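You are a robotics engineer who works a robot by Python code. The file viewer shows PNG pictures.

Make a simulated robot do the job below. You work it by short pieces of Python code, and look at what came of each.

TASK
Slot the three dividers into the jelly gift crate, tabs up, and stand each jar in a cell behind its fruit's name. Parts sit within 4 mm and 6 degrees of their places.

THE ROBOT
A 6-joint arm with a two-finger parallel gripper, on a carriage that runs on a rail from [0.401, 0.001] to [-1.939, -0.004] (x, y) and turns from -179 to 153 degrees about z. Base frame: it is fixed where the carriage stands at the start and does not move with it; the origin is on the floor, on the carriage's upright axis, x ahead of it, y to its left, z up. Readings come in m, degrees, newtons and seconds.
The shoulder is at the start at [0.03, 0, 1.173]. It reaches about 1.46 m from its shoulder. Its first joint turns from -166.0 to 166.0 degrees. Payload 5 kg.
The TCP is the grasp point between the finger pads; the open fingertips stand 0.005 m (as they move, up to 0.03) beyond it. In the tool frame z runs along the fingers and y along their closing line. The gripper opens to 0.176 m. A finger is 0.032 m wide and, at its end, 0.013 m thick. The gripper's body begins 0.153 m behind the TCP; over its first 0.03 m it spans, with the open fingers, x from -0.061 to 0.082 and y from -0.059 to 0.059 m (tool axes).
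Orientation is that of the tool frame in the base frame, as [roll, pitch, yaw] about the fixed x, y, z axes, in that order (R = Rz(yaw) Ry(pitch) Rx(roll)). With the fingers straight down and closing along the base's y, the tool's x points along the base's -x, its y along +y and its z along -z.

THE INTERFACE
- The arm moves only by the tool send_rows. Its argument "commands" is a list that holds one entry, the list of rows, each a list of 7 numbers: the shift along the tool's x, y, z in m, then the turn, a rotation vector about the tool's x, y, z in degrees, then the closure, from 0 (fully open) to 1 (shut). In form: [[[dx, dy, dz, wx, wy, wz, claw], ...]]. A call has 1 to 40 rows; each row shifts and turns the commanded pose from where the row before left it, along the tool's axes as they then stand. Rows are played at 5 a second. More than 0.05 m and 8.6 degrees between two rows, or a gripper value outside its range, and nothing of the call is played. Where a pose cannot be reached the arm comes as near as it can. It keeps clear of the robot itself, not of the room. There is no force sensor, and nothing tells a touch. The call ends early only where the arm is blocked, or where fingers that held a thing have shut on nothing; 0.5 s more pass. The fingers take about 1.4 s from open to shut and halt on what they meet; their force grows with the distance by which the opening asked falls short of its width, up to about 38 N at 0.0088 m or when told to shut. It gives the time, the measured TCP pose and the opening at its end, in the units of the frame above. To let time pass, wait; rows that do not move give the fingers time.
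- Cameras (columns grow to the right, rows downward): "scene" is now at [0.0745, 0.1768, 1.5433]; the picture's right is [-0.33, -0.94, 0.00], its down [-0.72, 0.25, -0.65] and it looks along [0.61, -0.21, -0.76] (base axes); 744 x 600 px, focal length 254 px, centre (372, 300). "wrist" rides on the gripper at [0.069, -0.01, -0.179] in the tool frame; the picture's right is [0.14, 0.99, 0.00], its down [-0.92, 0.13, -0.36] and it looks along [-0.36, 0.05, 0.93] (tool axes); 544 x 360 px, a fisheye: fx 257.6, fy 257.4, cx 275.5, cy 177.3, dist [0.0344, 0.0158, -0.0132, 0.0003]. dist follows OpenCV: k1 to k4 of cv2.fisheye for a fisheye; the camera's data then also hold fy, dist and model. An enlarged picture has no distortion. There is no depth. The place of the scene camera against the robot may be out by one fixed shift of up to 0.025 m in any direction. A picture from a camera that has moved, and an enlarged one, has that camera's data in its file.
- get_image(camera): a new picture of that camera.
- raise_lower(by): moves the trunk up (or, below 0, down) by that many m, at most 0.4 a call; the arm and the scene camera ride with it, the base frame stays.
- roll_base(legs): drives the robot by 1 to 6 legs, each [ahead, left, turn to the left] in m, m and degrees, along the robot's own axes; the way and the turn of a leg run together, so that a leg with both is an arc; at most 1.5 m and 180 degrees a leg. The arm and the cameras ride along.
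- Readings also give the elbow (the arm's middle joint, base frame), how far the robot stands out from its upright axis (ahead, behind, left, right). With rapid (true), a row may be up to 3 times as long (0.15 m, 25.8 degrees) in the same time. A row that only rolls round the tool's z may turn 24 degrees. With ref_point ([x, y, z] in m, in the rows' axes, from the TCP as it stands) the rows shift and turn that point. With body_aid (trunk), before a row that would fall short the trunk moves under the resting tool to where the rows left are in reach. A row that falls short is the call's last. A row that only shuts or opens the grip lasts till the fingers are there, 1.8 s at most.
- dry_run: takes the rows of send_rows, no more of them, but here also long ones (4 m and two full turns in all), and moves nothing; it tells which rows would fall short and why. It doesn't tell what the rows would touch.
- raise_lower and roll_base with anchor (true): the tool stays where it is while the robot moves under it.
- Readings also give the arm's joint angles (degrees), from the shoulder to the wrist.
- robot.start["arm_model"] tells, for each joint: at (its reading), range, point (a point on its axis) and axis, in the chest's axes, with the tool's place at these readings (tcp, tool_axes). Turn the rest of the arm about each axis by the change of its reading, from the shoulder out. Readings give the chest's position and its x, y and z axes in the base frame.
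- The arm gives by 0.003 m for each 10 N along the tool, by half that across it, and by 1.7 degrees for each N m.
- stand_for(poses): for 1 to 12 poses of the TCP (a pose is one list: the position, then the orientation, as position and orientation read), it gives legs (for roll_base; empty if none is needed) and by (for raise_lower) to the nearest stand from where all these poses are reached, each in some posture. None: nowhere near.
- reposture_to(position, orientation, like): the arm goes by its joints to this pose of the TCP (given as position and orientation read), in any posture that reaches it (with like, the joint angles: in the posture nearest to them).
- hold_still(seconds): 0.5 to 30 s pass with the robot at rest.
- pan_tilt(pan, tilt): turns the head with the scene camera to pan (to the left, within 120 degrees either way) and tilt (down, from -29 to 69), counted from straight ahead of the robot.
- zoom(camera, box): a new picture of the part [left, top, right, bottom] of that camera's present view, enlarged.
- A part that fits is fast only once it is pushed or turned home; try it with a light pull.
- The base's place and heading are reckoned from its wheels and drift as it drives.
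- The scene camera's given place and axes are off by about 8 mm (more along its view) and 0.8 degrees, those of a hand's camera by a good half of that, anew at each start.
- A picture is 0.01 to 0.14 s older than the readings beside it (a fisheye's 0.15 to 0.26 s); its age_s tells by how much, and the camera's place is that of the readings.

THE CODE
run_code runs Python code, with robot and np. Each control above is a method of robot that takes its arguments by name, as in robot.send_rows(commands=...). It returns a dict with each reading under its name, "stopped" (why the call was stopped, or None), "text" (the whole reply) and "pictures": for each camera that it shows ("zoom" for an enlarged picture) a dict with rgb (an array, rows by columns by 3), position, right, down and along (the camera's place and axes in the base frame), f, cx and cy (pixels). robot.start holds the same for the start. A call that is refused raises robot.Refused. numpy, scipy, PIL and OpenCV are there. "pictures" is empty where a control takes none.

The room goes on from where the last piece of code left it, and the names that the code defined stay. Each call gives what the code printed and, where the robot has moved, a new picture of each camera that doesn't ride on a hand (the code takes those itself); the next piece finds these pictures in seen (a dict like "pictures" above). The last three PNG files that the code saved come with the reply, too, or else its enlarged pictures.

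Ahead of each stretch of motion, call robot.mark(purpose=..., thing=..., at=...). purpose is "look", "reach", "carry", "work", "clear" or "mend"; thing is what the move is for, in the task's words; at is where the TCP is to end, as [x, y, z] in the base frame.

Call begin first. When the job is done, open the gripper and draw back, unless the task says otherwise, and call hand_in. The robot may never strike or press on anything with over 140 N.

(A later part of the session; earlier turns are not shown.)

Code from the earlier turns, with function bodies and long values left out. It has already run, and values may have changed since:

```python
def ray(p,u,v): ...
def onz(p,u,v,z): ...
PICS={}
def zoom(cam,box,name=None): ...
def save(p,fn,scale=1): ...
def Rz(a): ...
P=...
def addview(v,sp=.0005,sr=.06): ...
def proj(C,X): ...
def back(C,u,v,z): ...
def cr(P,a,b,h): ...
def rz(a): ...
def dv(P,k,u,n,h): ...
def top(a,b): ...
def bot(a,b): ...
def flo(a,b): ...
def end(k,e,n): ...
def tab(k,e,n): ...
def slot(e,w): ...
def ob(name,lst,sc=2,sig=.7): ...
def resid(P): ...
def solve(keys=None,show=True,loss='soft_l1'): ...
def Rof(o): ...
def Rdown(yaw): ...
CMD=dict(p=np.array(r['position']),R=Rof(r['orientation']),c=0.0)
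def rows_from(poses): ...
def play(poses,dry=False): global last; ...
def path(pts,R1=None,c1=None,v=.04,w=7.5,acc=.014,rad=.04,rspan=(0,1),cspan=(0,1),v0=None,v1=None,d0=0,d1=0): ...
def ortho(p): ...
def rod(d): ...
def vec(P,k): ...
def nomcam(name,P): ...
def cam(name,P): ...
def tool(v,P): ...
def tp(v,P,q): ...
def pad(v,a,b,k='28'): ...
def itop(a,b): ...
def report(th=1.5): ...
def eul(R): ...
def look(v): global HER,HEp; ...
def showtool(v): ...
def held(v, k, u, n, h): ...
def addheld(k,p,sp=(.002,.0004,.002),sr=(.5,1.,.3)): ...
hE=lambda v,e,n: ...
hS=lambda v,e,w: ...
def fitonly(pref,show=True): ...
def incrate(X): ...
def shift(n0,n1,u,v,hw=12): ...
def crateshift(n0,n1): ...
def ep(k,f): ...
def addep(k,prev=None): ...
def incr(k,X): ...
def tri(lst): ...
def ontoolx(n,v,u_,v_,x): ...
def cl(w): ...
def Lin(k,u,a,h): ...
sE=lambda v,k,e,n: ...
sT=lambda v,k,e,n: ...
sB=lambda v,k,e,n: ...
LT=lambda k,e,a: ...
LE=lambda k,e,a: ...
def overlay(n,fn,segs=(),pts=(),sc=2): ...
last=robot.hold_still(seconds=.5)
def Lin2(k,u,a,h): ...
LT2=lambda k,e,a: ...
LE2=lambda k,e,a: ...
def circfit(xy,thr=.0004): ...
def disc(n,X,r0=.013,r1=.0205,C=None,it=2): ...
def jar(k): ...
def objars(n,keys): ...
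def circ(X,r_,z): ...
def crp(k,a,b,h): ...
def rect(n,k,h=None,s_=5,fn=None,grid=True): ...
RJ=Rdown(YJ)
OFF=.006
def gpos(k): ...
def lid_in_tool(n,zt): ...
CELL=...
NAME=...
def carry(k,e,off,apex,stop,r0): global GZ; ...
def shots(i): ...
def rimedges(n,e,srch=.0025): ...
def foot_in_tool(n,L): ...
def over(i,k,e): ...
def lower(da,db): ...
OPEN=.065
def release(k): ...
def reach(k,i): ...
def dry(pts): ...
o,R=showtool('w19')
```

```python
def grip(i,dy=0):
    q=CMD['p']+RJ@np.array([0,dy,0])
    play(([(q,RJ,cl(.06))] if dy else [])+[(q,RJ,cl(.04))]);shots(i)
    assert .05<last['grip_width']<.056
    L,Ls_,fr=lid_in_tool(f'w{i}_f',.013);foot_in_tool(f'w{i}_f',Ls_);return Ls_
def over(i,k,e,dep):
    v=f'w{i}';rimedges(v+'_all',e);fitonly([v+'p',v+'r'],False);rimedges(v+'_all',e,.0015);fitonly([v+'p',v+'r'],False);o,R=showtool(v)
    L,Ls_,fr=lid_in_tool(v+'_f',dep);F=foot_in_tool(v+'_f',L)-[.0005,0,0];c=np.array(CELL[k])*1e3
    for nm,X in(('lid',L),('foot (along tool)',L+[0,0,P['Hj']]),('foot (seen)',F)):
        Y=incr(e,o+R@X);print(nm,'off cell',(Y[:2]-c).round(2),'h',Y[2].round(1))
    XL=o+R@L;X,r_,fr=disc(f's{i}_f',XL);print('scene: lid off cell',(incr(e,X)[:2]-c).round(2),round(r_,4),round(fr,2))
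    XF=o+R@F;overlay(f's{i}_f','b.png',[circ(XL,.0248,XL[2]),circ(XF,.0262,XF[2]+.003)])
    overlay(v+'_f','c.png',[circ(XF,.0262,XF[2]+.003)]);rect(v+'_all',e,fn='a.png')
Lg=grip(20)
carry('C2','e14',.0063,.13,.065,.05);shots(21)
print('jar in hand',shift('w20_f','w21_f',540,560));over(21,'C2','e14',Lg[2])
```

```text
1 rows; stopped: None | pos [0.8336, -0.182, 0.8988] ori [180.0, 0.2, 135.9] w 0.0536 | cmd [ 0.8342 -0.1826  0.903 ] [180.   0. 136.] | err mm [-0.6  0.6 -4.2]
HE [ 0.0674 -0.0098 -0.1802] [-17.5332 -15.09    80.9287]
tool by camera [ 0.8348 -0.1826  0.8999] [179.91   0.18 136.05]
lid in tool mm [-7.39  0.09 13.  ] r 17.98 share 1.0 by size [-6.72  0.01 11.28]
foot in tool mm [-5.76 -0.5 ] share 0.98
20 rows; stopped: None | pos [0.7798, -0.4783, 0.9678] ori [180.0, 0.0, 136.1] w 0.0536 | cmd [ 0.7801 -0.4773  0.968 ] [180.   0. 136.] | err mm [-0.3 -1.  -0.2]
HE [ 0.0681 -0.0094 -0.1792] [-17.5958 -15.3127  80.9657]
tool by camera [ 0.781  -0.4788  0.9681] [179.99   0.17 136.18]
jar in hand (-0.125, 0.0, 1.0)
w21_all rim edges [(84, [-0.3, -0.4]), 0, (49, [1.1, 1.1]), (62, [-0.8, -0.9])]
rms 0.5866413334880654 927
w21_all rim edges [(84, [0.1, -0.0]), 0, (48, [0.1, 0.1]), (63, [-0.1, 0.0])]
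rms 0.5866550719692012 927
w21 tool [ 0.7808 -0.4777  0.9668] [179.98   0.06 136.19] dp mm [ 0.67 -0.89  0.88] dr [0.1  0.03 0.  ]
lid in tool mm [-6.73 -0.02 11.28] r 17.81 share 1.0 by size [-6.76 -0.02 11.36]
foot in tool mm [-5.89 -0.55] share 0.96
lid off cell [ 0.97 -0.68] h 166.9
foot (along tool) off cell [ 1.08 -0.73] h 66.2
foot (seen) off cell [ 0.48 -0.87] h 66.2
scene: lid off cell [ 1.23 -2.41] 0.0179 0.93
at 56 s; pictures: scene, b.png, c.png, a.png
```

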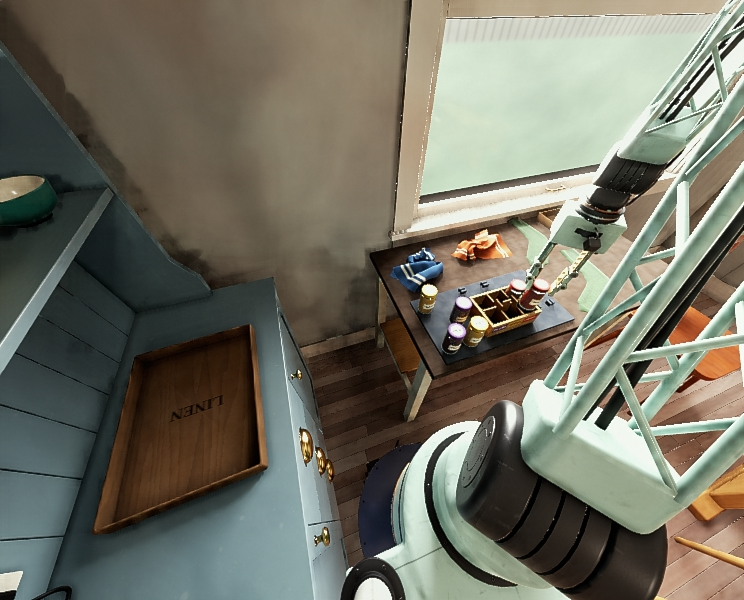

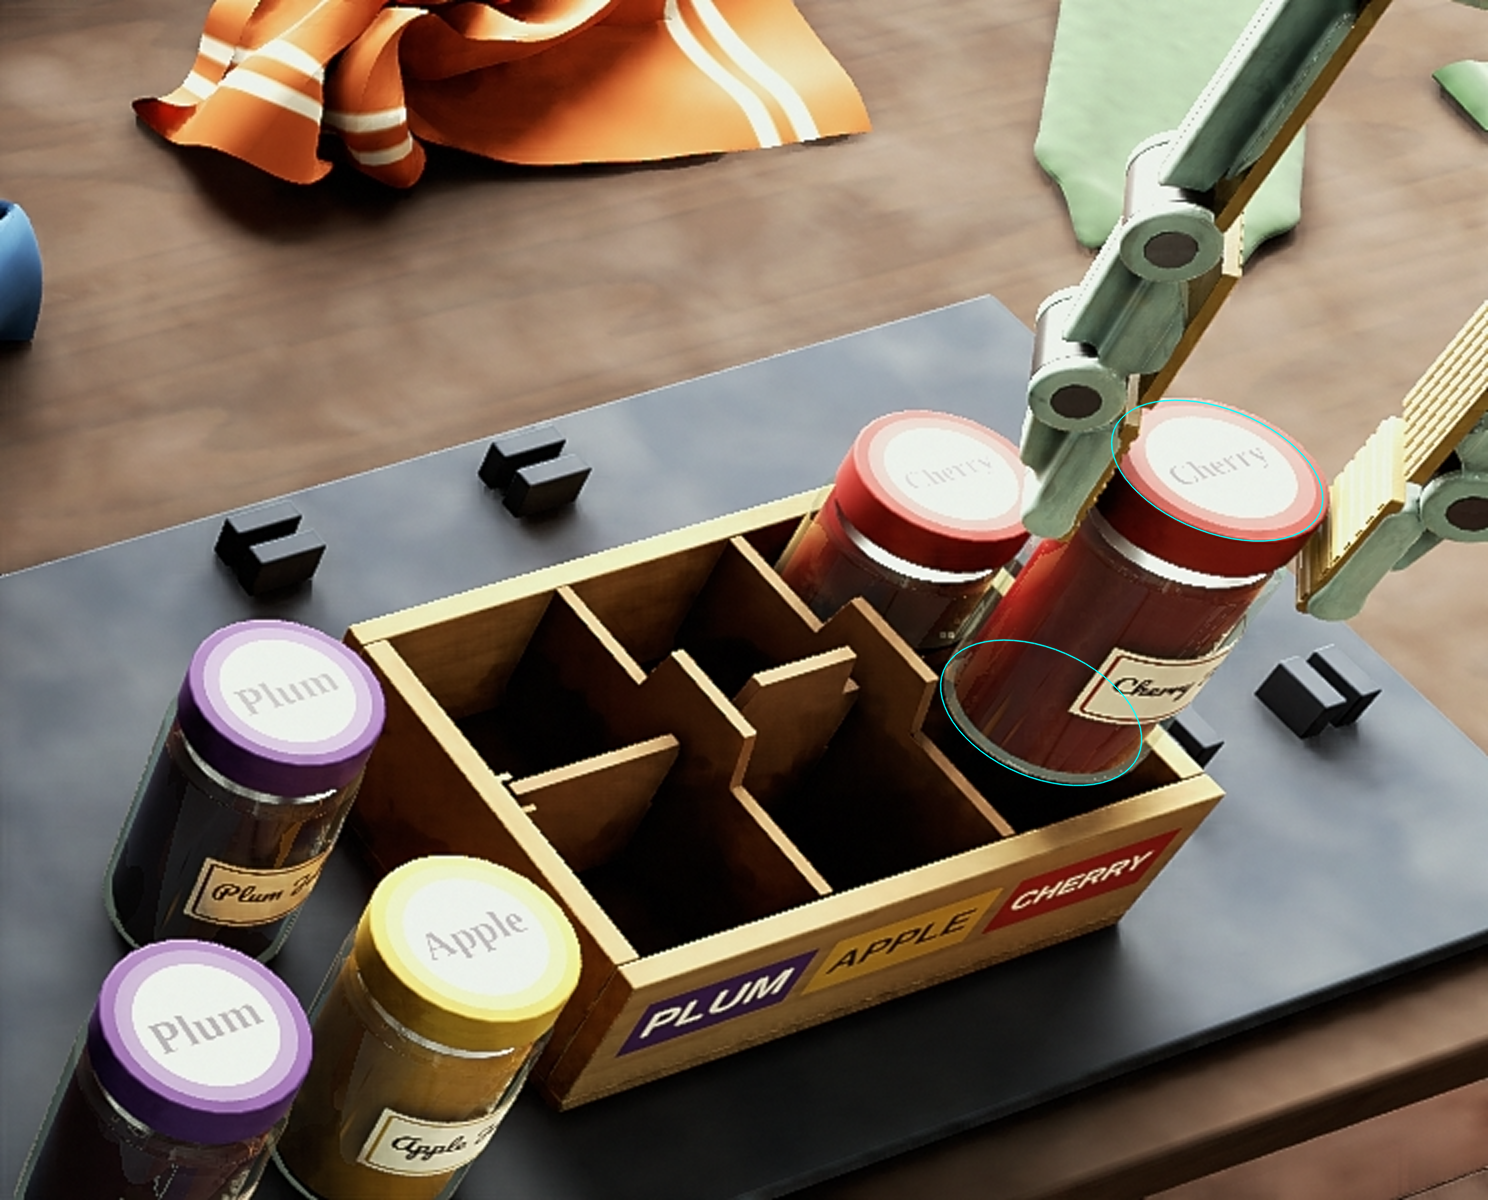

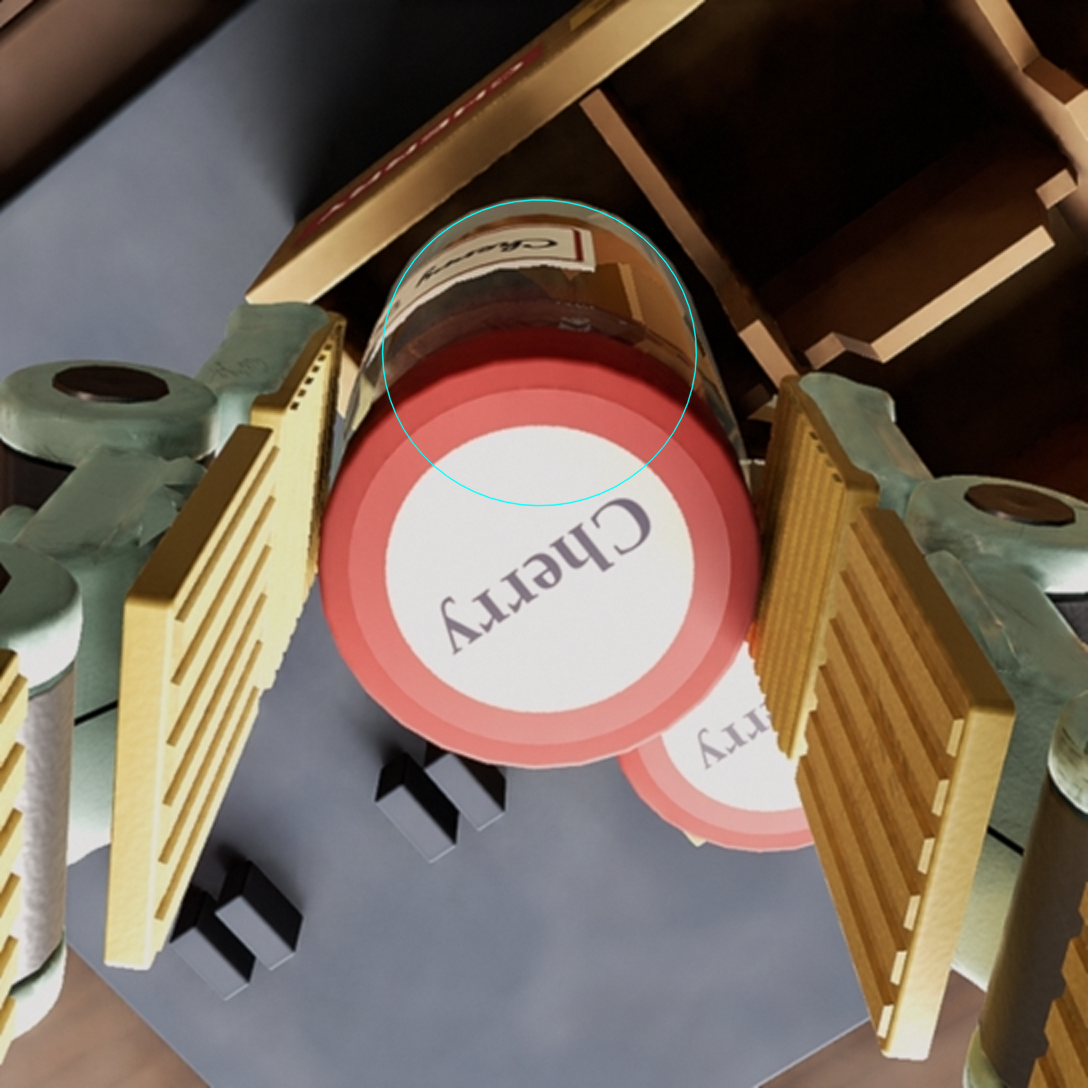

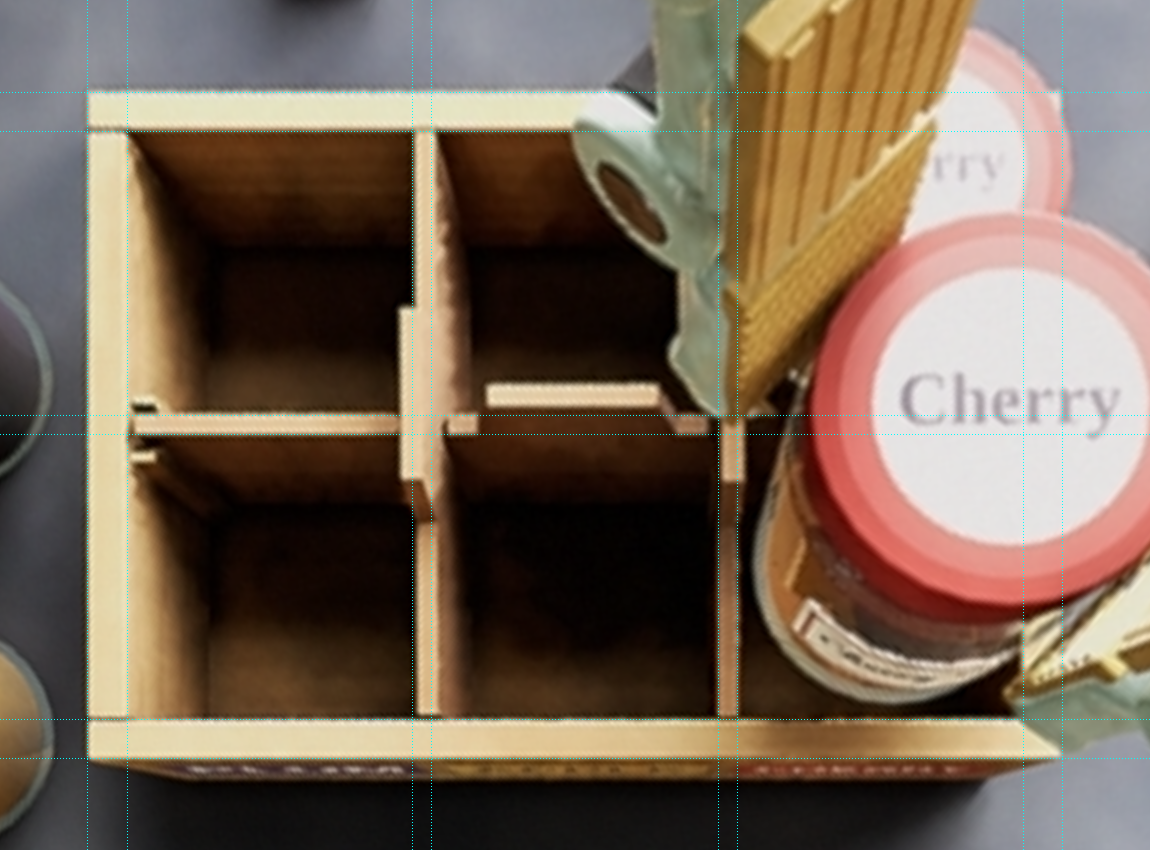

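```python
def lower(da,db,zf):
    q=CMD['p']+rz(1.)@np.array([da,db,0])/1e3
    ps=path([q+[0,0,-.002],[q[0],q[1],zf]],None,v=.012,acc=.005,rad=.001,v0=.005,d0=.008,v1=.003,d1=.004)
    play(ps+[ps[-1]])
def seated(i,k,e,dep):
    v=f'w{i}';rimedges(v+'_all',e);fitonly([v+'p',v+'r'],False);o,R=showtool(v);L,_,_=lid_in_tool(v+'_f',dep)
    Y=incr(e,o+R@L);print('lid off cell',(Y[:2]-np.array(CELL[k])*1e3).round(2),'top',Y[2].round(1))
    print('jar in hand',shift(f'w{i-1}_f',f'w{i}_f',540,560));crateshift('s17_f',f's{i}_f')
    save(PICS[v+'_all'],'a.png',2);save(PICS[f's{i}_f'],'c.png',2)
lower(-.5,.9,.9062);shots(22);seated(22,'C2','e14',Lg[2])
```

```text
10 rows; stopped: None | pos [0.779, -0.4769, 0.9057] ori [180.0, 0.0, 136.1] w 0.0536 | cmd [ 0.7796 -0.4764  0.9062] [180.   0. 136.] | err mm [-0.6 -0.5 -0.5]
HE [ 0.068  -0.0101 -0.1802] [-17.507  -15.2814  81.1513]
tool by camera [ 0.7795 -0.4779  0.9069] [180.     0.08 136.  ]
w22_all rim edges [(67, [0.2, 0.3]), (18, [1.1, 1.2]), (48, [0.4, 0.6]), (63, [-0.9, -0.5])]
rms 0.5856554459674367 947
w22 tool [ 0.7799 -0.477   0.9062] [-179.97    0.05  136.13] dp mm [ 0.91 -0.27  0.59] dr [ 0.04  0.02 -0.13]
lid in tool mm [-6.73 -0.03 11.28] r 17.81 share 1.0 by size [-6.77 -0.02 11.37]
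lid off cell [ 0.09 -0.01] top 106.2
jar in hand (0.0, 0.0, 1.0)
crate px shift [(-0.25, -0.125, 0.99), (-0.125, -0.125, 0.98), (-0.125, -0.125, 0.99), (-0.125, -0.125, 0.99)] ref (-0.125, 0.0, 1.0)
at 58 s; pictures: scene, a.png, c.png
```

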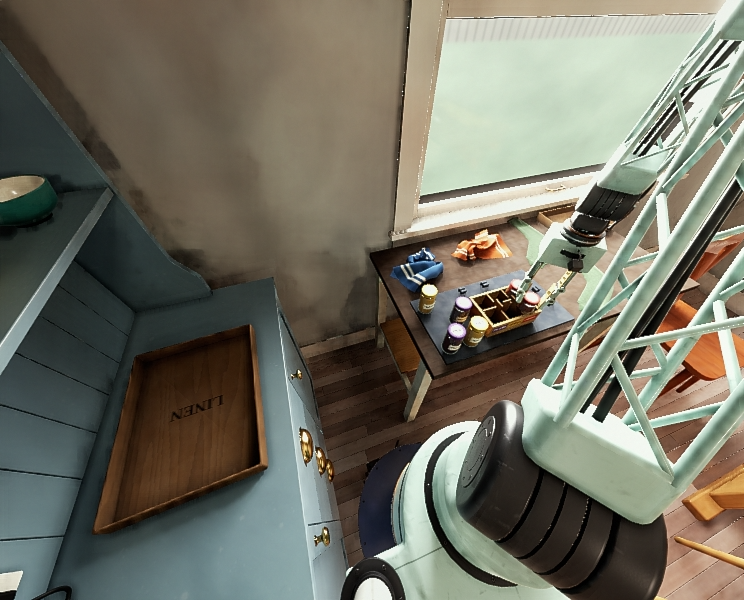

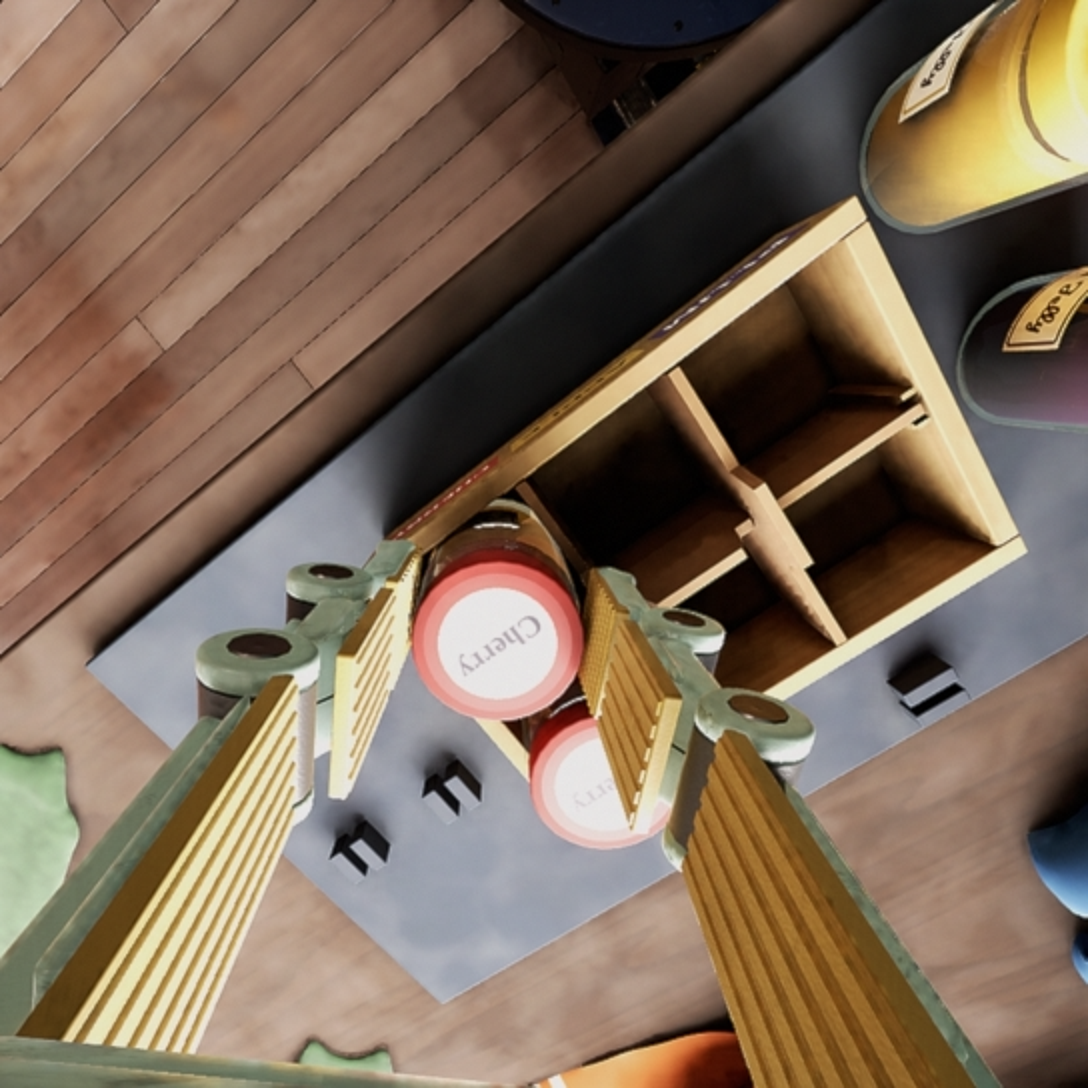

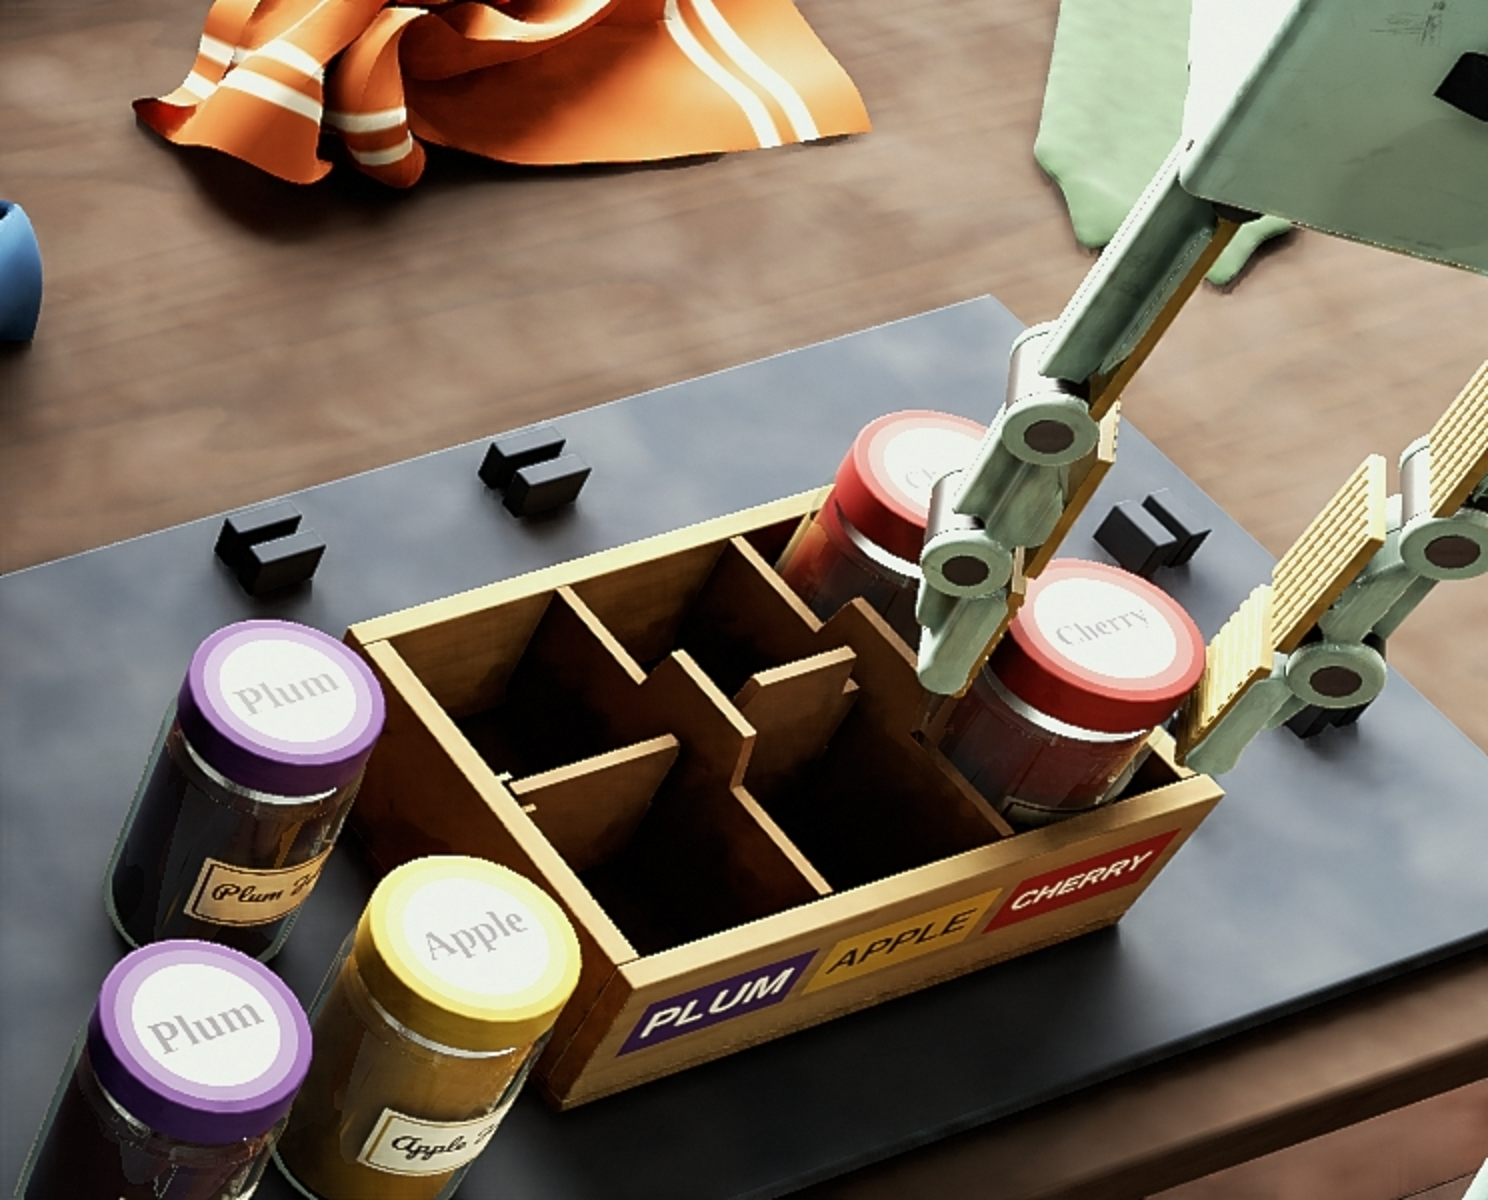

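```python
release('C2');L,Ls_,fr=reach('A2',23)
assert fr>.8 and abs(Ls_[1])<.003 and abs(Ls_[0]+OFF)<.002 and .009<Ls_[2]<.017
Lg=grip(24,dy=(.7*Ls_[1] if abs(Ls_[1])>.001 else 0))
carry('A2','e14',-Lg[0],.124,.0865+Lg[2]-.0137,.055);shots(25)
print('jar in hand',shift('w24_f','w25_f',540,560));over(25,'A2','e14',Lg[2])
```

```text
1 rows; stopped: None | pos [0.7797, -0.4774, 0.9047] ori [180.0, 0.1, 136.1] w 0.0643 | cmd [ 0.7796 -0.4764  0.9062] [180.   0. 136.] | err mm [ 0.1 -1.  -1.5]
17 rows; stopped: None | pos [0.919, -0.183, 0.9003] ori [180.0, 0.0, 136.1] w 0.0643 | cmd [ 0.9192 -0.1811  0.903 ] [180.   0. 136.] | err mm [-0.2 -1.9 -2.7]
HE [ 0.0692 -0.0074 -0.1804] [-17.4403 -15.3277  81.1674]
tool by camera [ 0.9203 -0.1815  0.9017] [-179.93    0.07  135.97]
lid in tool mm [-5.77 -0.42 14.5 ] r 17.8 share 0.98 by size [-5.83 -0.41 14.68]
1 rows; stopped: None | pos [0.9188, -0.1831, 0.9007] ori [-180.0, 0.2, 136.0] w 0.053 | cmd [ 0.9192 -0.1811  0.903 ] [180.   0. 136.] | err mm [-0.4 -2.  -2.3]
HE [ 0.0687 -0.0076 -0.1805] [-17.3509 -15.1769  81.1125]
tool by camera [ 0.9201 -0.1816  0.902 ] [-179.95    0.12  135.95]
lid in tool mm [-6.   -0.02 13.  ] r 17.9 share 0.98 by size [-5.68 -0.06 12.16]
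foot in tool mm [-4.62 -0.29] share 1.0
18 rows; stopped: None | pos [0.8401, -0.4159, 0.9868] ori [180.0, 0.3, 136.1] w 0.053 | cmd [ 0.8405 -0.4166  0.988 ] [180.   0. 136.] | err mm [-0.4  0.7 -1.2]
HE [ 0.0665 -0.0101 -0.18  ] [-17.4759 -15.1534  81.1073]
tool by camera [ 0.8416 -0.4176  0.9876] [179.95   0.28 136.07]
jar in hand (0.0, 0.125, 1.0)
w25_all rim edges [(76, [-0.4, -0.5]), 0, (43, [2.0, 2.0]), (64, [-1.3, -0.9])]
rms 0.5844259784111159 989
w25_all rim edges [(76, [0.1, 0.0]), 0, (42, [0.2, 0.3]), (62, [-0.1, 0.1])]
rms 0.5853132655417818 989
w25 tool [ 0.8408 -0.4162  0.9844] [179.94   0.15 136.13] dp mm [ 0.49 -2.09  2.5 ] dr [ 0.13  0.05 -0.05]
lid in tool mm [-5.69 -0.08 12.16] r 17.8 share 0.98 by size [-5.77 -0.07 12.37]
foot in tool mm [-4.69 -0.26] share 0.98
lid off cell [0.32 0.29] h 183.5
foot (along tool) off cell [0.58 0.18] h 82.9
foot (seen) off cell [0.1  0.41] h 82.9
scene: lid off cell [ 2.   -2.95] 0.0179 0.64
at 67 s; pictures: scene, b.png, c.png, a.png
```

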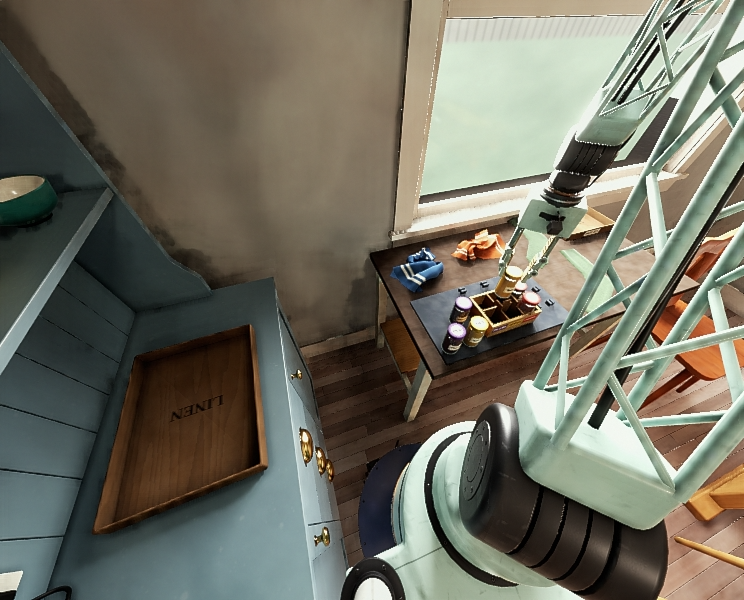

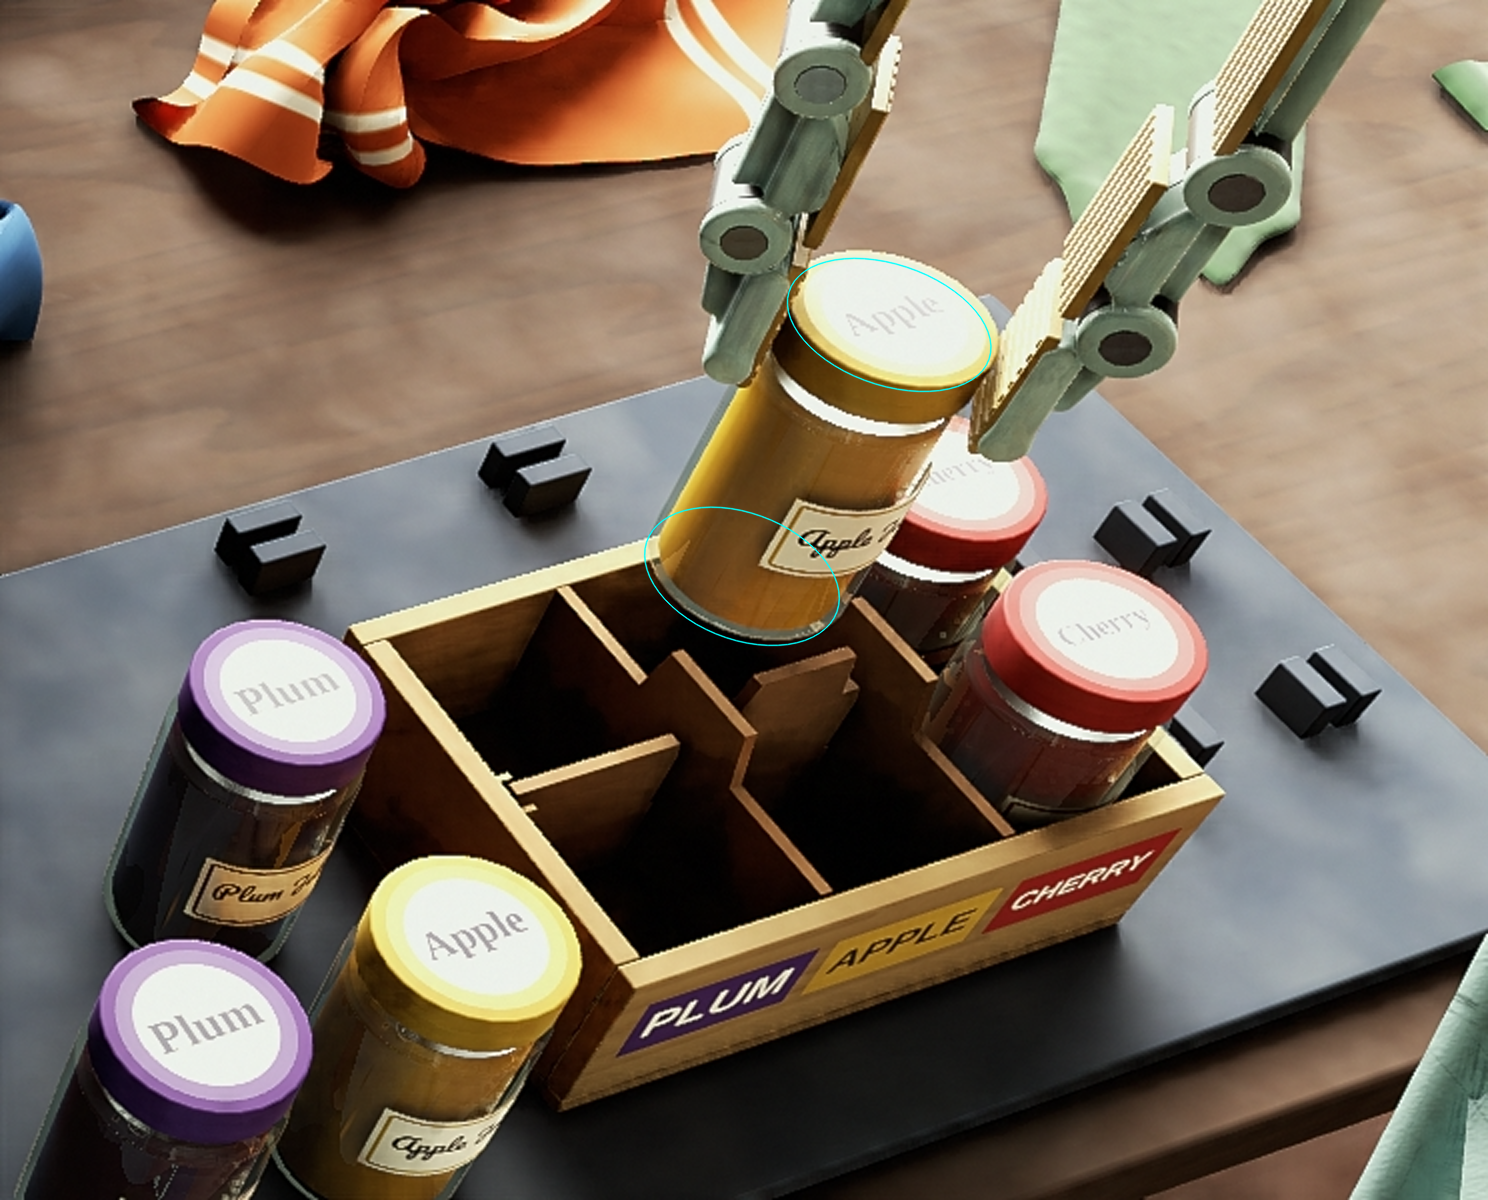

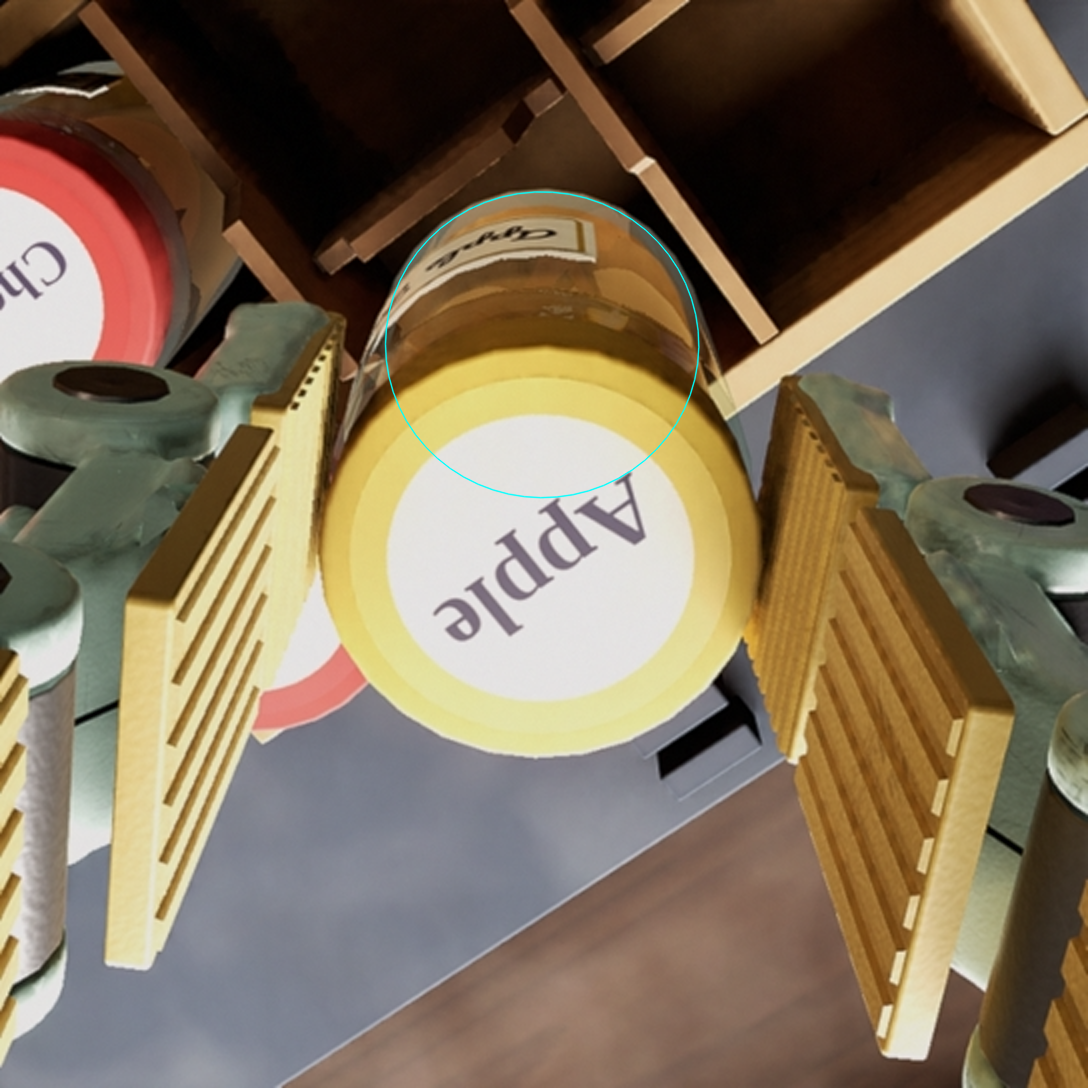

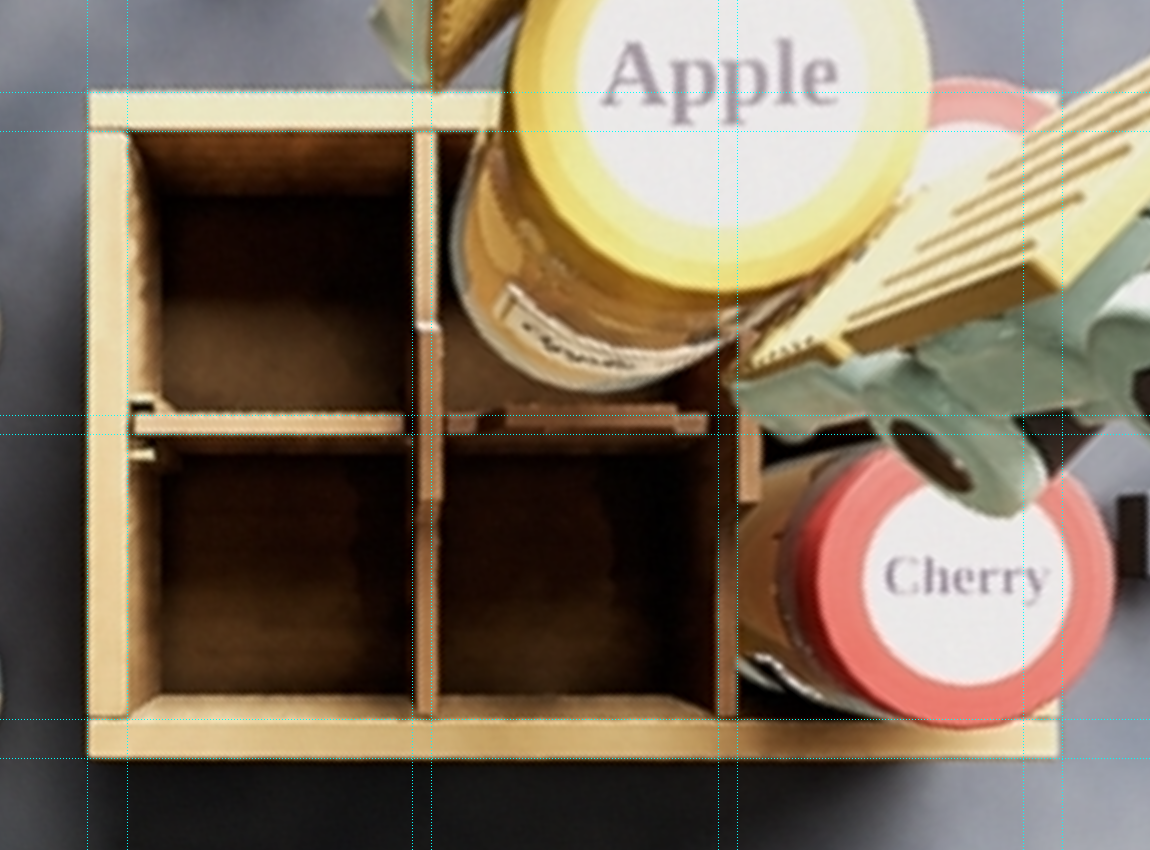

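```python
lower(0,0,.9088+Lg[2]-.0137);shots(26);seated(26,'A2','e14',Lg[2])
```

```text
12 rows; stopped: None | pos [0.8397, -0.417, 0.9071] ori [179.9, 0.2, 136.1] w 0.053 | cmd [ 0.8405 -0.4166  0.9073] [180.   0. 136.] | err mm [-0.8 -0.4 -0.2]
HE [ 0.0689 -0.0089 -0.1788] [-17.4691 -15.1514  81.1214]
tool by camera [ 0.8402 -0.4161  0.9067] [179.85   0.17 136.05]
w26_all rim edges [(72, [0.2, 0.1]), 0, (43, [0.2, 0.5]), (63, [0.4, 0.7])]
rms 0.5834373785735811 1007
w26 tool [ 0.8403 -0.4164  0.9059] [179.9    0.24 136.09] dp mm [-0.09 -0.35  0.8 ] dr [-0.06 -0.03 -0.05]
lid in tool mm [-5.69 -0.08 12.16] r 17.8 share 0.98 by size [-5.77 -0.07 12.37]
lid off cell [-0.23  0.1 ] top 105.1
jar in hand (0.0, 0.0, 1.0)
crate px shift [(-0.125, -0.125, 0.99), (0.0, 0.0, 0.99), (-0.125, -0.125, 0.99), (-0.125, 0.0, 1.0)] ref (-0.125, 0.0, 1.0)
at 70 s; pictures: scene, a.png, c.png
```

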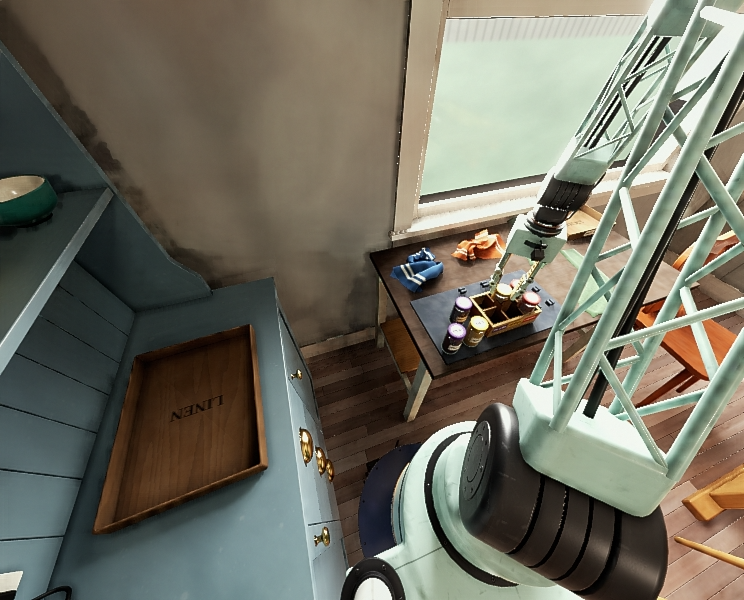

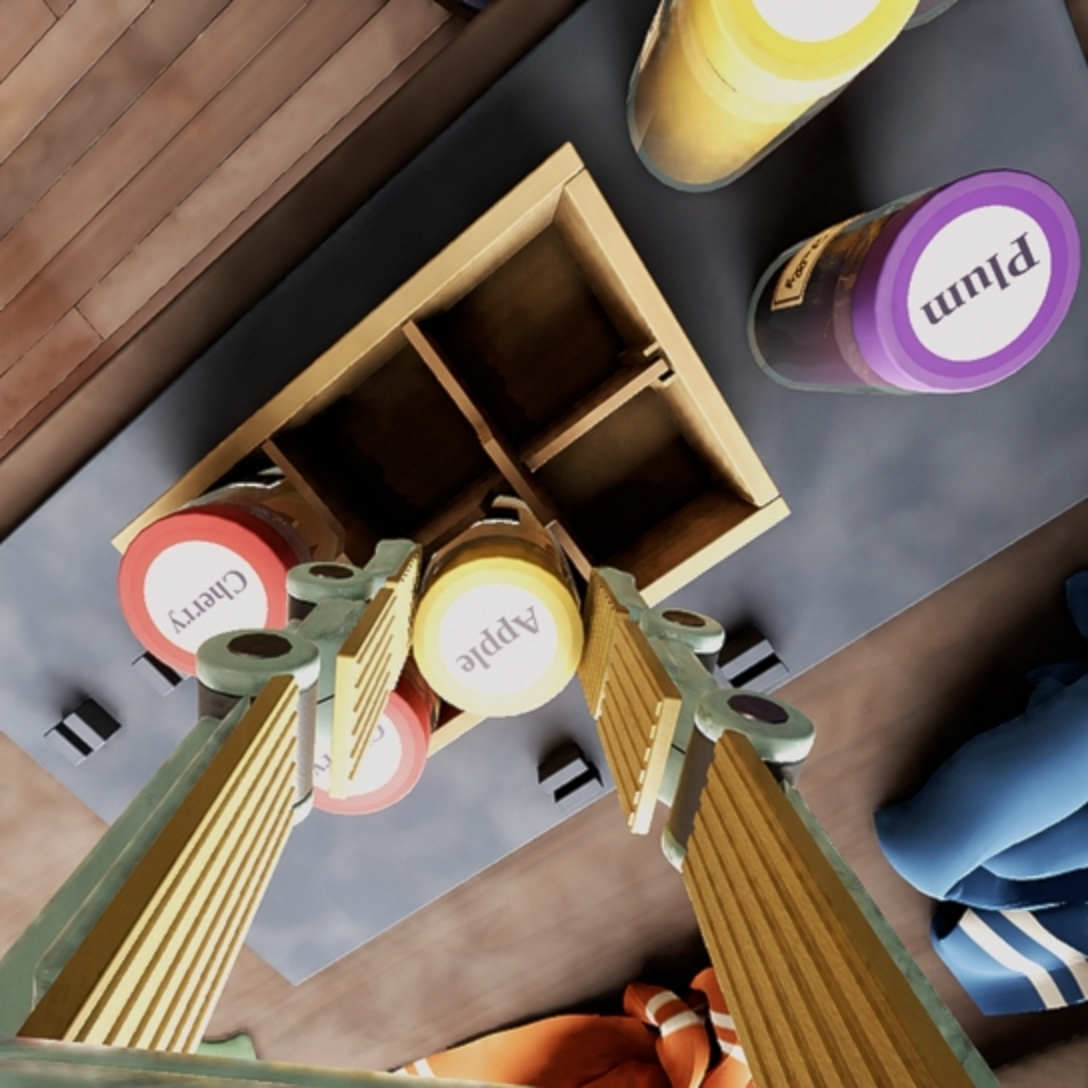

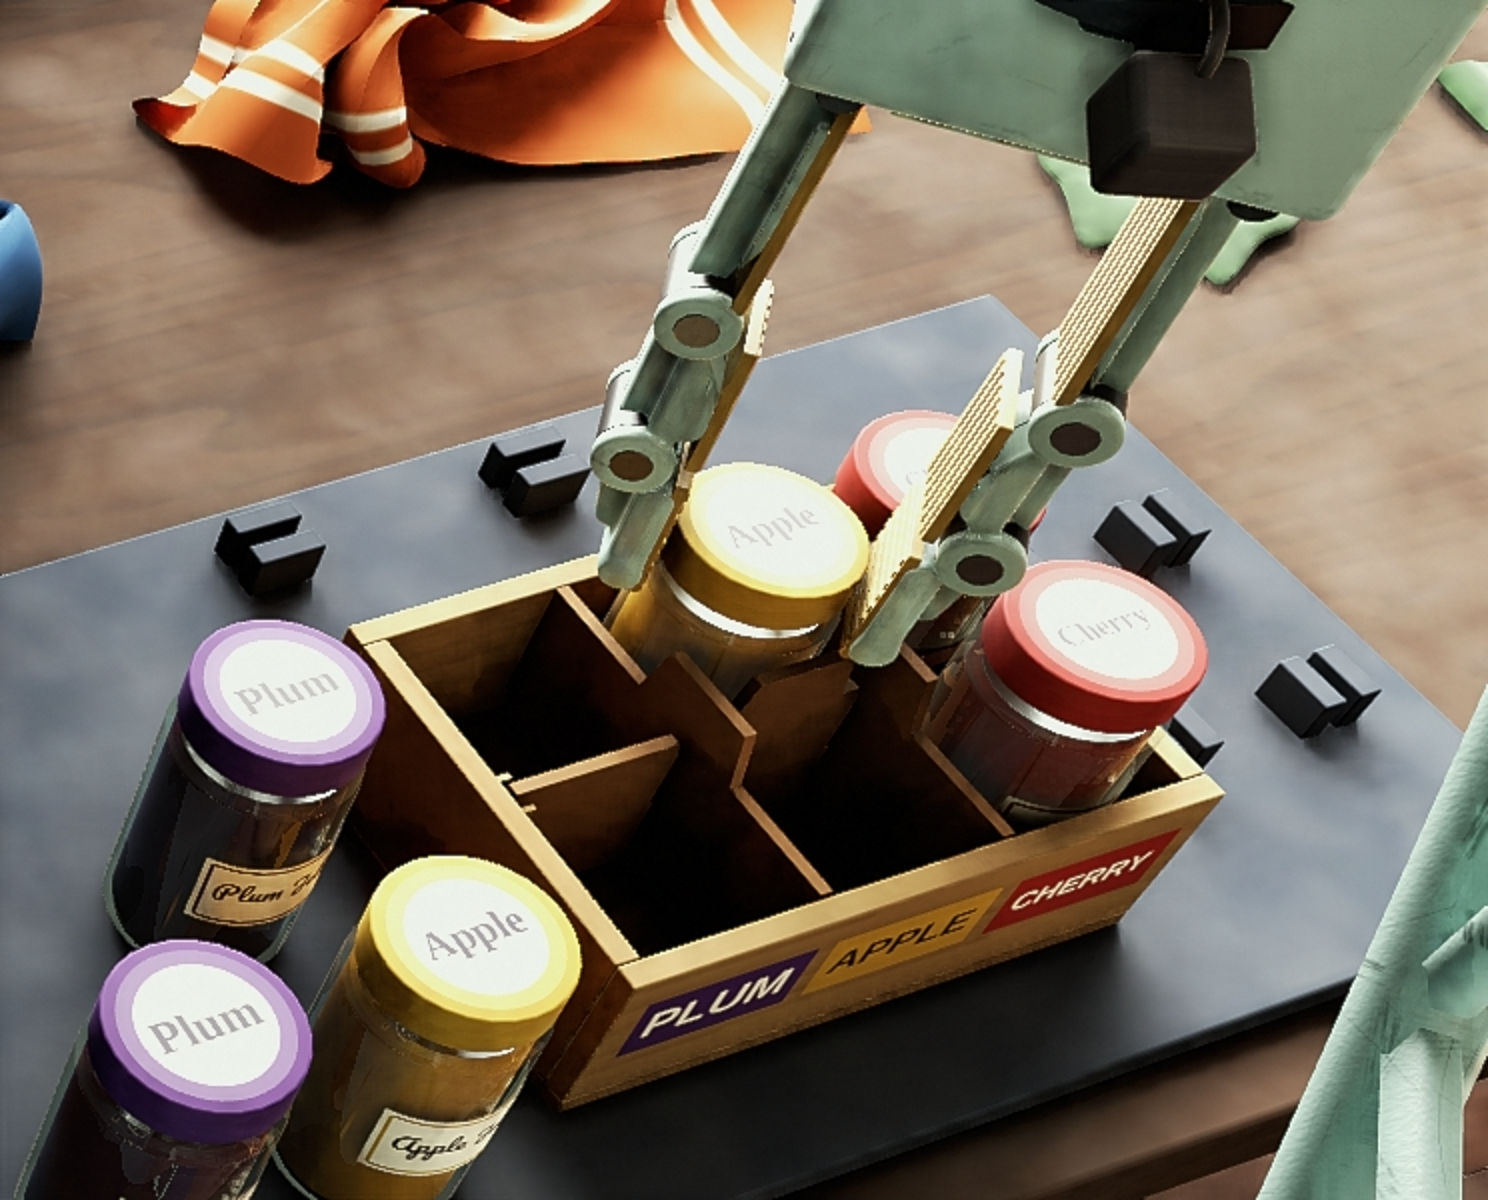

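```python
objars('w26_all',['P1']);objars('w17_all',['P1'])
for n in('s17_f','s22_f'): rimedges(n,'e14')
fitonly(['W','L','e14','w14','w17','w21','w22','w25','w26','s17','s22','s14'])
release('A2')
g=gpos('A1');p0=CMD['p'].copy()
robot.mark(purpose='reach',thing=NAME['A1'],at=[float(x) for x in g])
play(path([[p0[0],p0[1],.962],[g[0]+.11,g[1],.962]],RJ,v=.04,acc=.011,rad=.033,v0=.016,d0=.025))
before=last
last=robot.roll_base(legs=[[-.11,0,0]]);print(last['text'])
shots(27);zoom('scene',[405,225,529,325],'s27_g')
save(PICS['w27_all'],'a.png',2);save(PICS['s27_g'],'c.png',2)
```

```text
s17_f rim edges [(95, [0.2, 0.5]), (35, [0.3, 0.2]), (74, [-0.2, 0.0]), (64, [-0.2, -0.0])]
s22_f rim edges [(77, [0.1, 0.2]), 0, (76, [-0.0, 0.2]), (63, [-0.2, -0.1])]
rms 0.5588879611442629 1090
L=0.1948±0.0001, W=0.1334±0.0001, Ll=0.1774±0.0001, Wt=0.0319±0.0001, Ls=0.1166±0.0001, Wts=0.0319±0.0001, Wcp0=0.0003±0.0000, Wcr0=0.1940±0.0084, Wcp1=0.0013±0.0001, Wcr1=-0.0492±0.0086, Wcp2=0.0003±0.0001, Wcr2=0.0694±0.0104, Lb=-0.0005±0.0001, Lc=0.0001±0.0001, e14x=0.0014±0.0002, e14y=-0.0004±0.0001, e14yaw=-0.2460±0.0416
1 rows; stopped: None | pos [0.8393, -0.4189, 0.9048] ori [179.9, 0.2, 136.0] w 0.0644 | cmd [ 0.8405 -0.4166  0.9073] [180.   0. 136.] | err mm [-1.2 -2.3 -2.5]
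9 rows; stopped: None | pos [0.86, -0.2632, 0.9594] ori [-179.7, 0.4, 136.2] w 0.0644 | cmd [ 0.8605 -0.2622  0.962 ] [180.   0. 136.] | err mm [-0.5 -1.  -2.6]
clock: 73.9
position: [0.7518, -0.2615, 0.9603]
orientation: [179.8, 0.2, 136.2]
grip_width: 0.0644
joint angles: [29.7, 27.7, 0.0, 134.7, 0.0, 17.4, 14.0]
elbow: [0.5909, -0.1709, 1.7265]
trunk travel left (down, up): [-0.14, 0.21]
robot x, y, heading: [0.2642, 0.0034, -0.2]
stands out: [0.558, 2.434, 0.348, 0.332]
chest position: [0.2644, 0.0009, 1.1743]
chest axes: [[1.0, -0.0032, 0.0001], [0.0032, 1.0, 0.0], [-0.0001, 0.0, 1.0]]
head pan, tilt: [-19.4, 49.8]
HE [ 0.0675 -0.0089 -0.1791] [-17.444  -15.3423  81.1356]
tool by camera [ 0.7533 -0.2622  0.9604] [179.88   0.29 136.1 ]
at 74 s; pictures: scene, a.png, c.png
```

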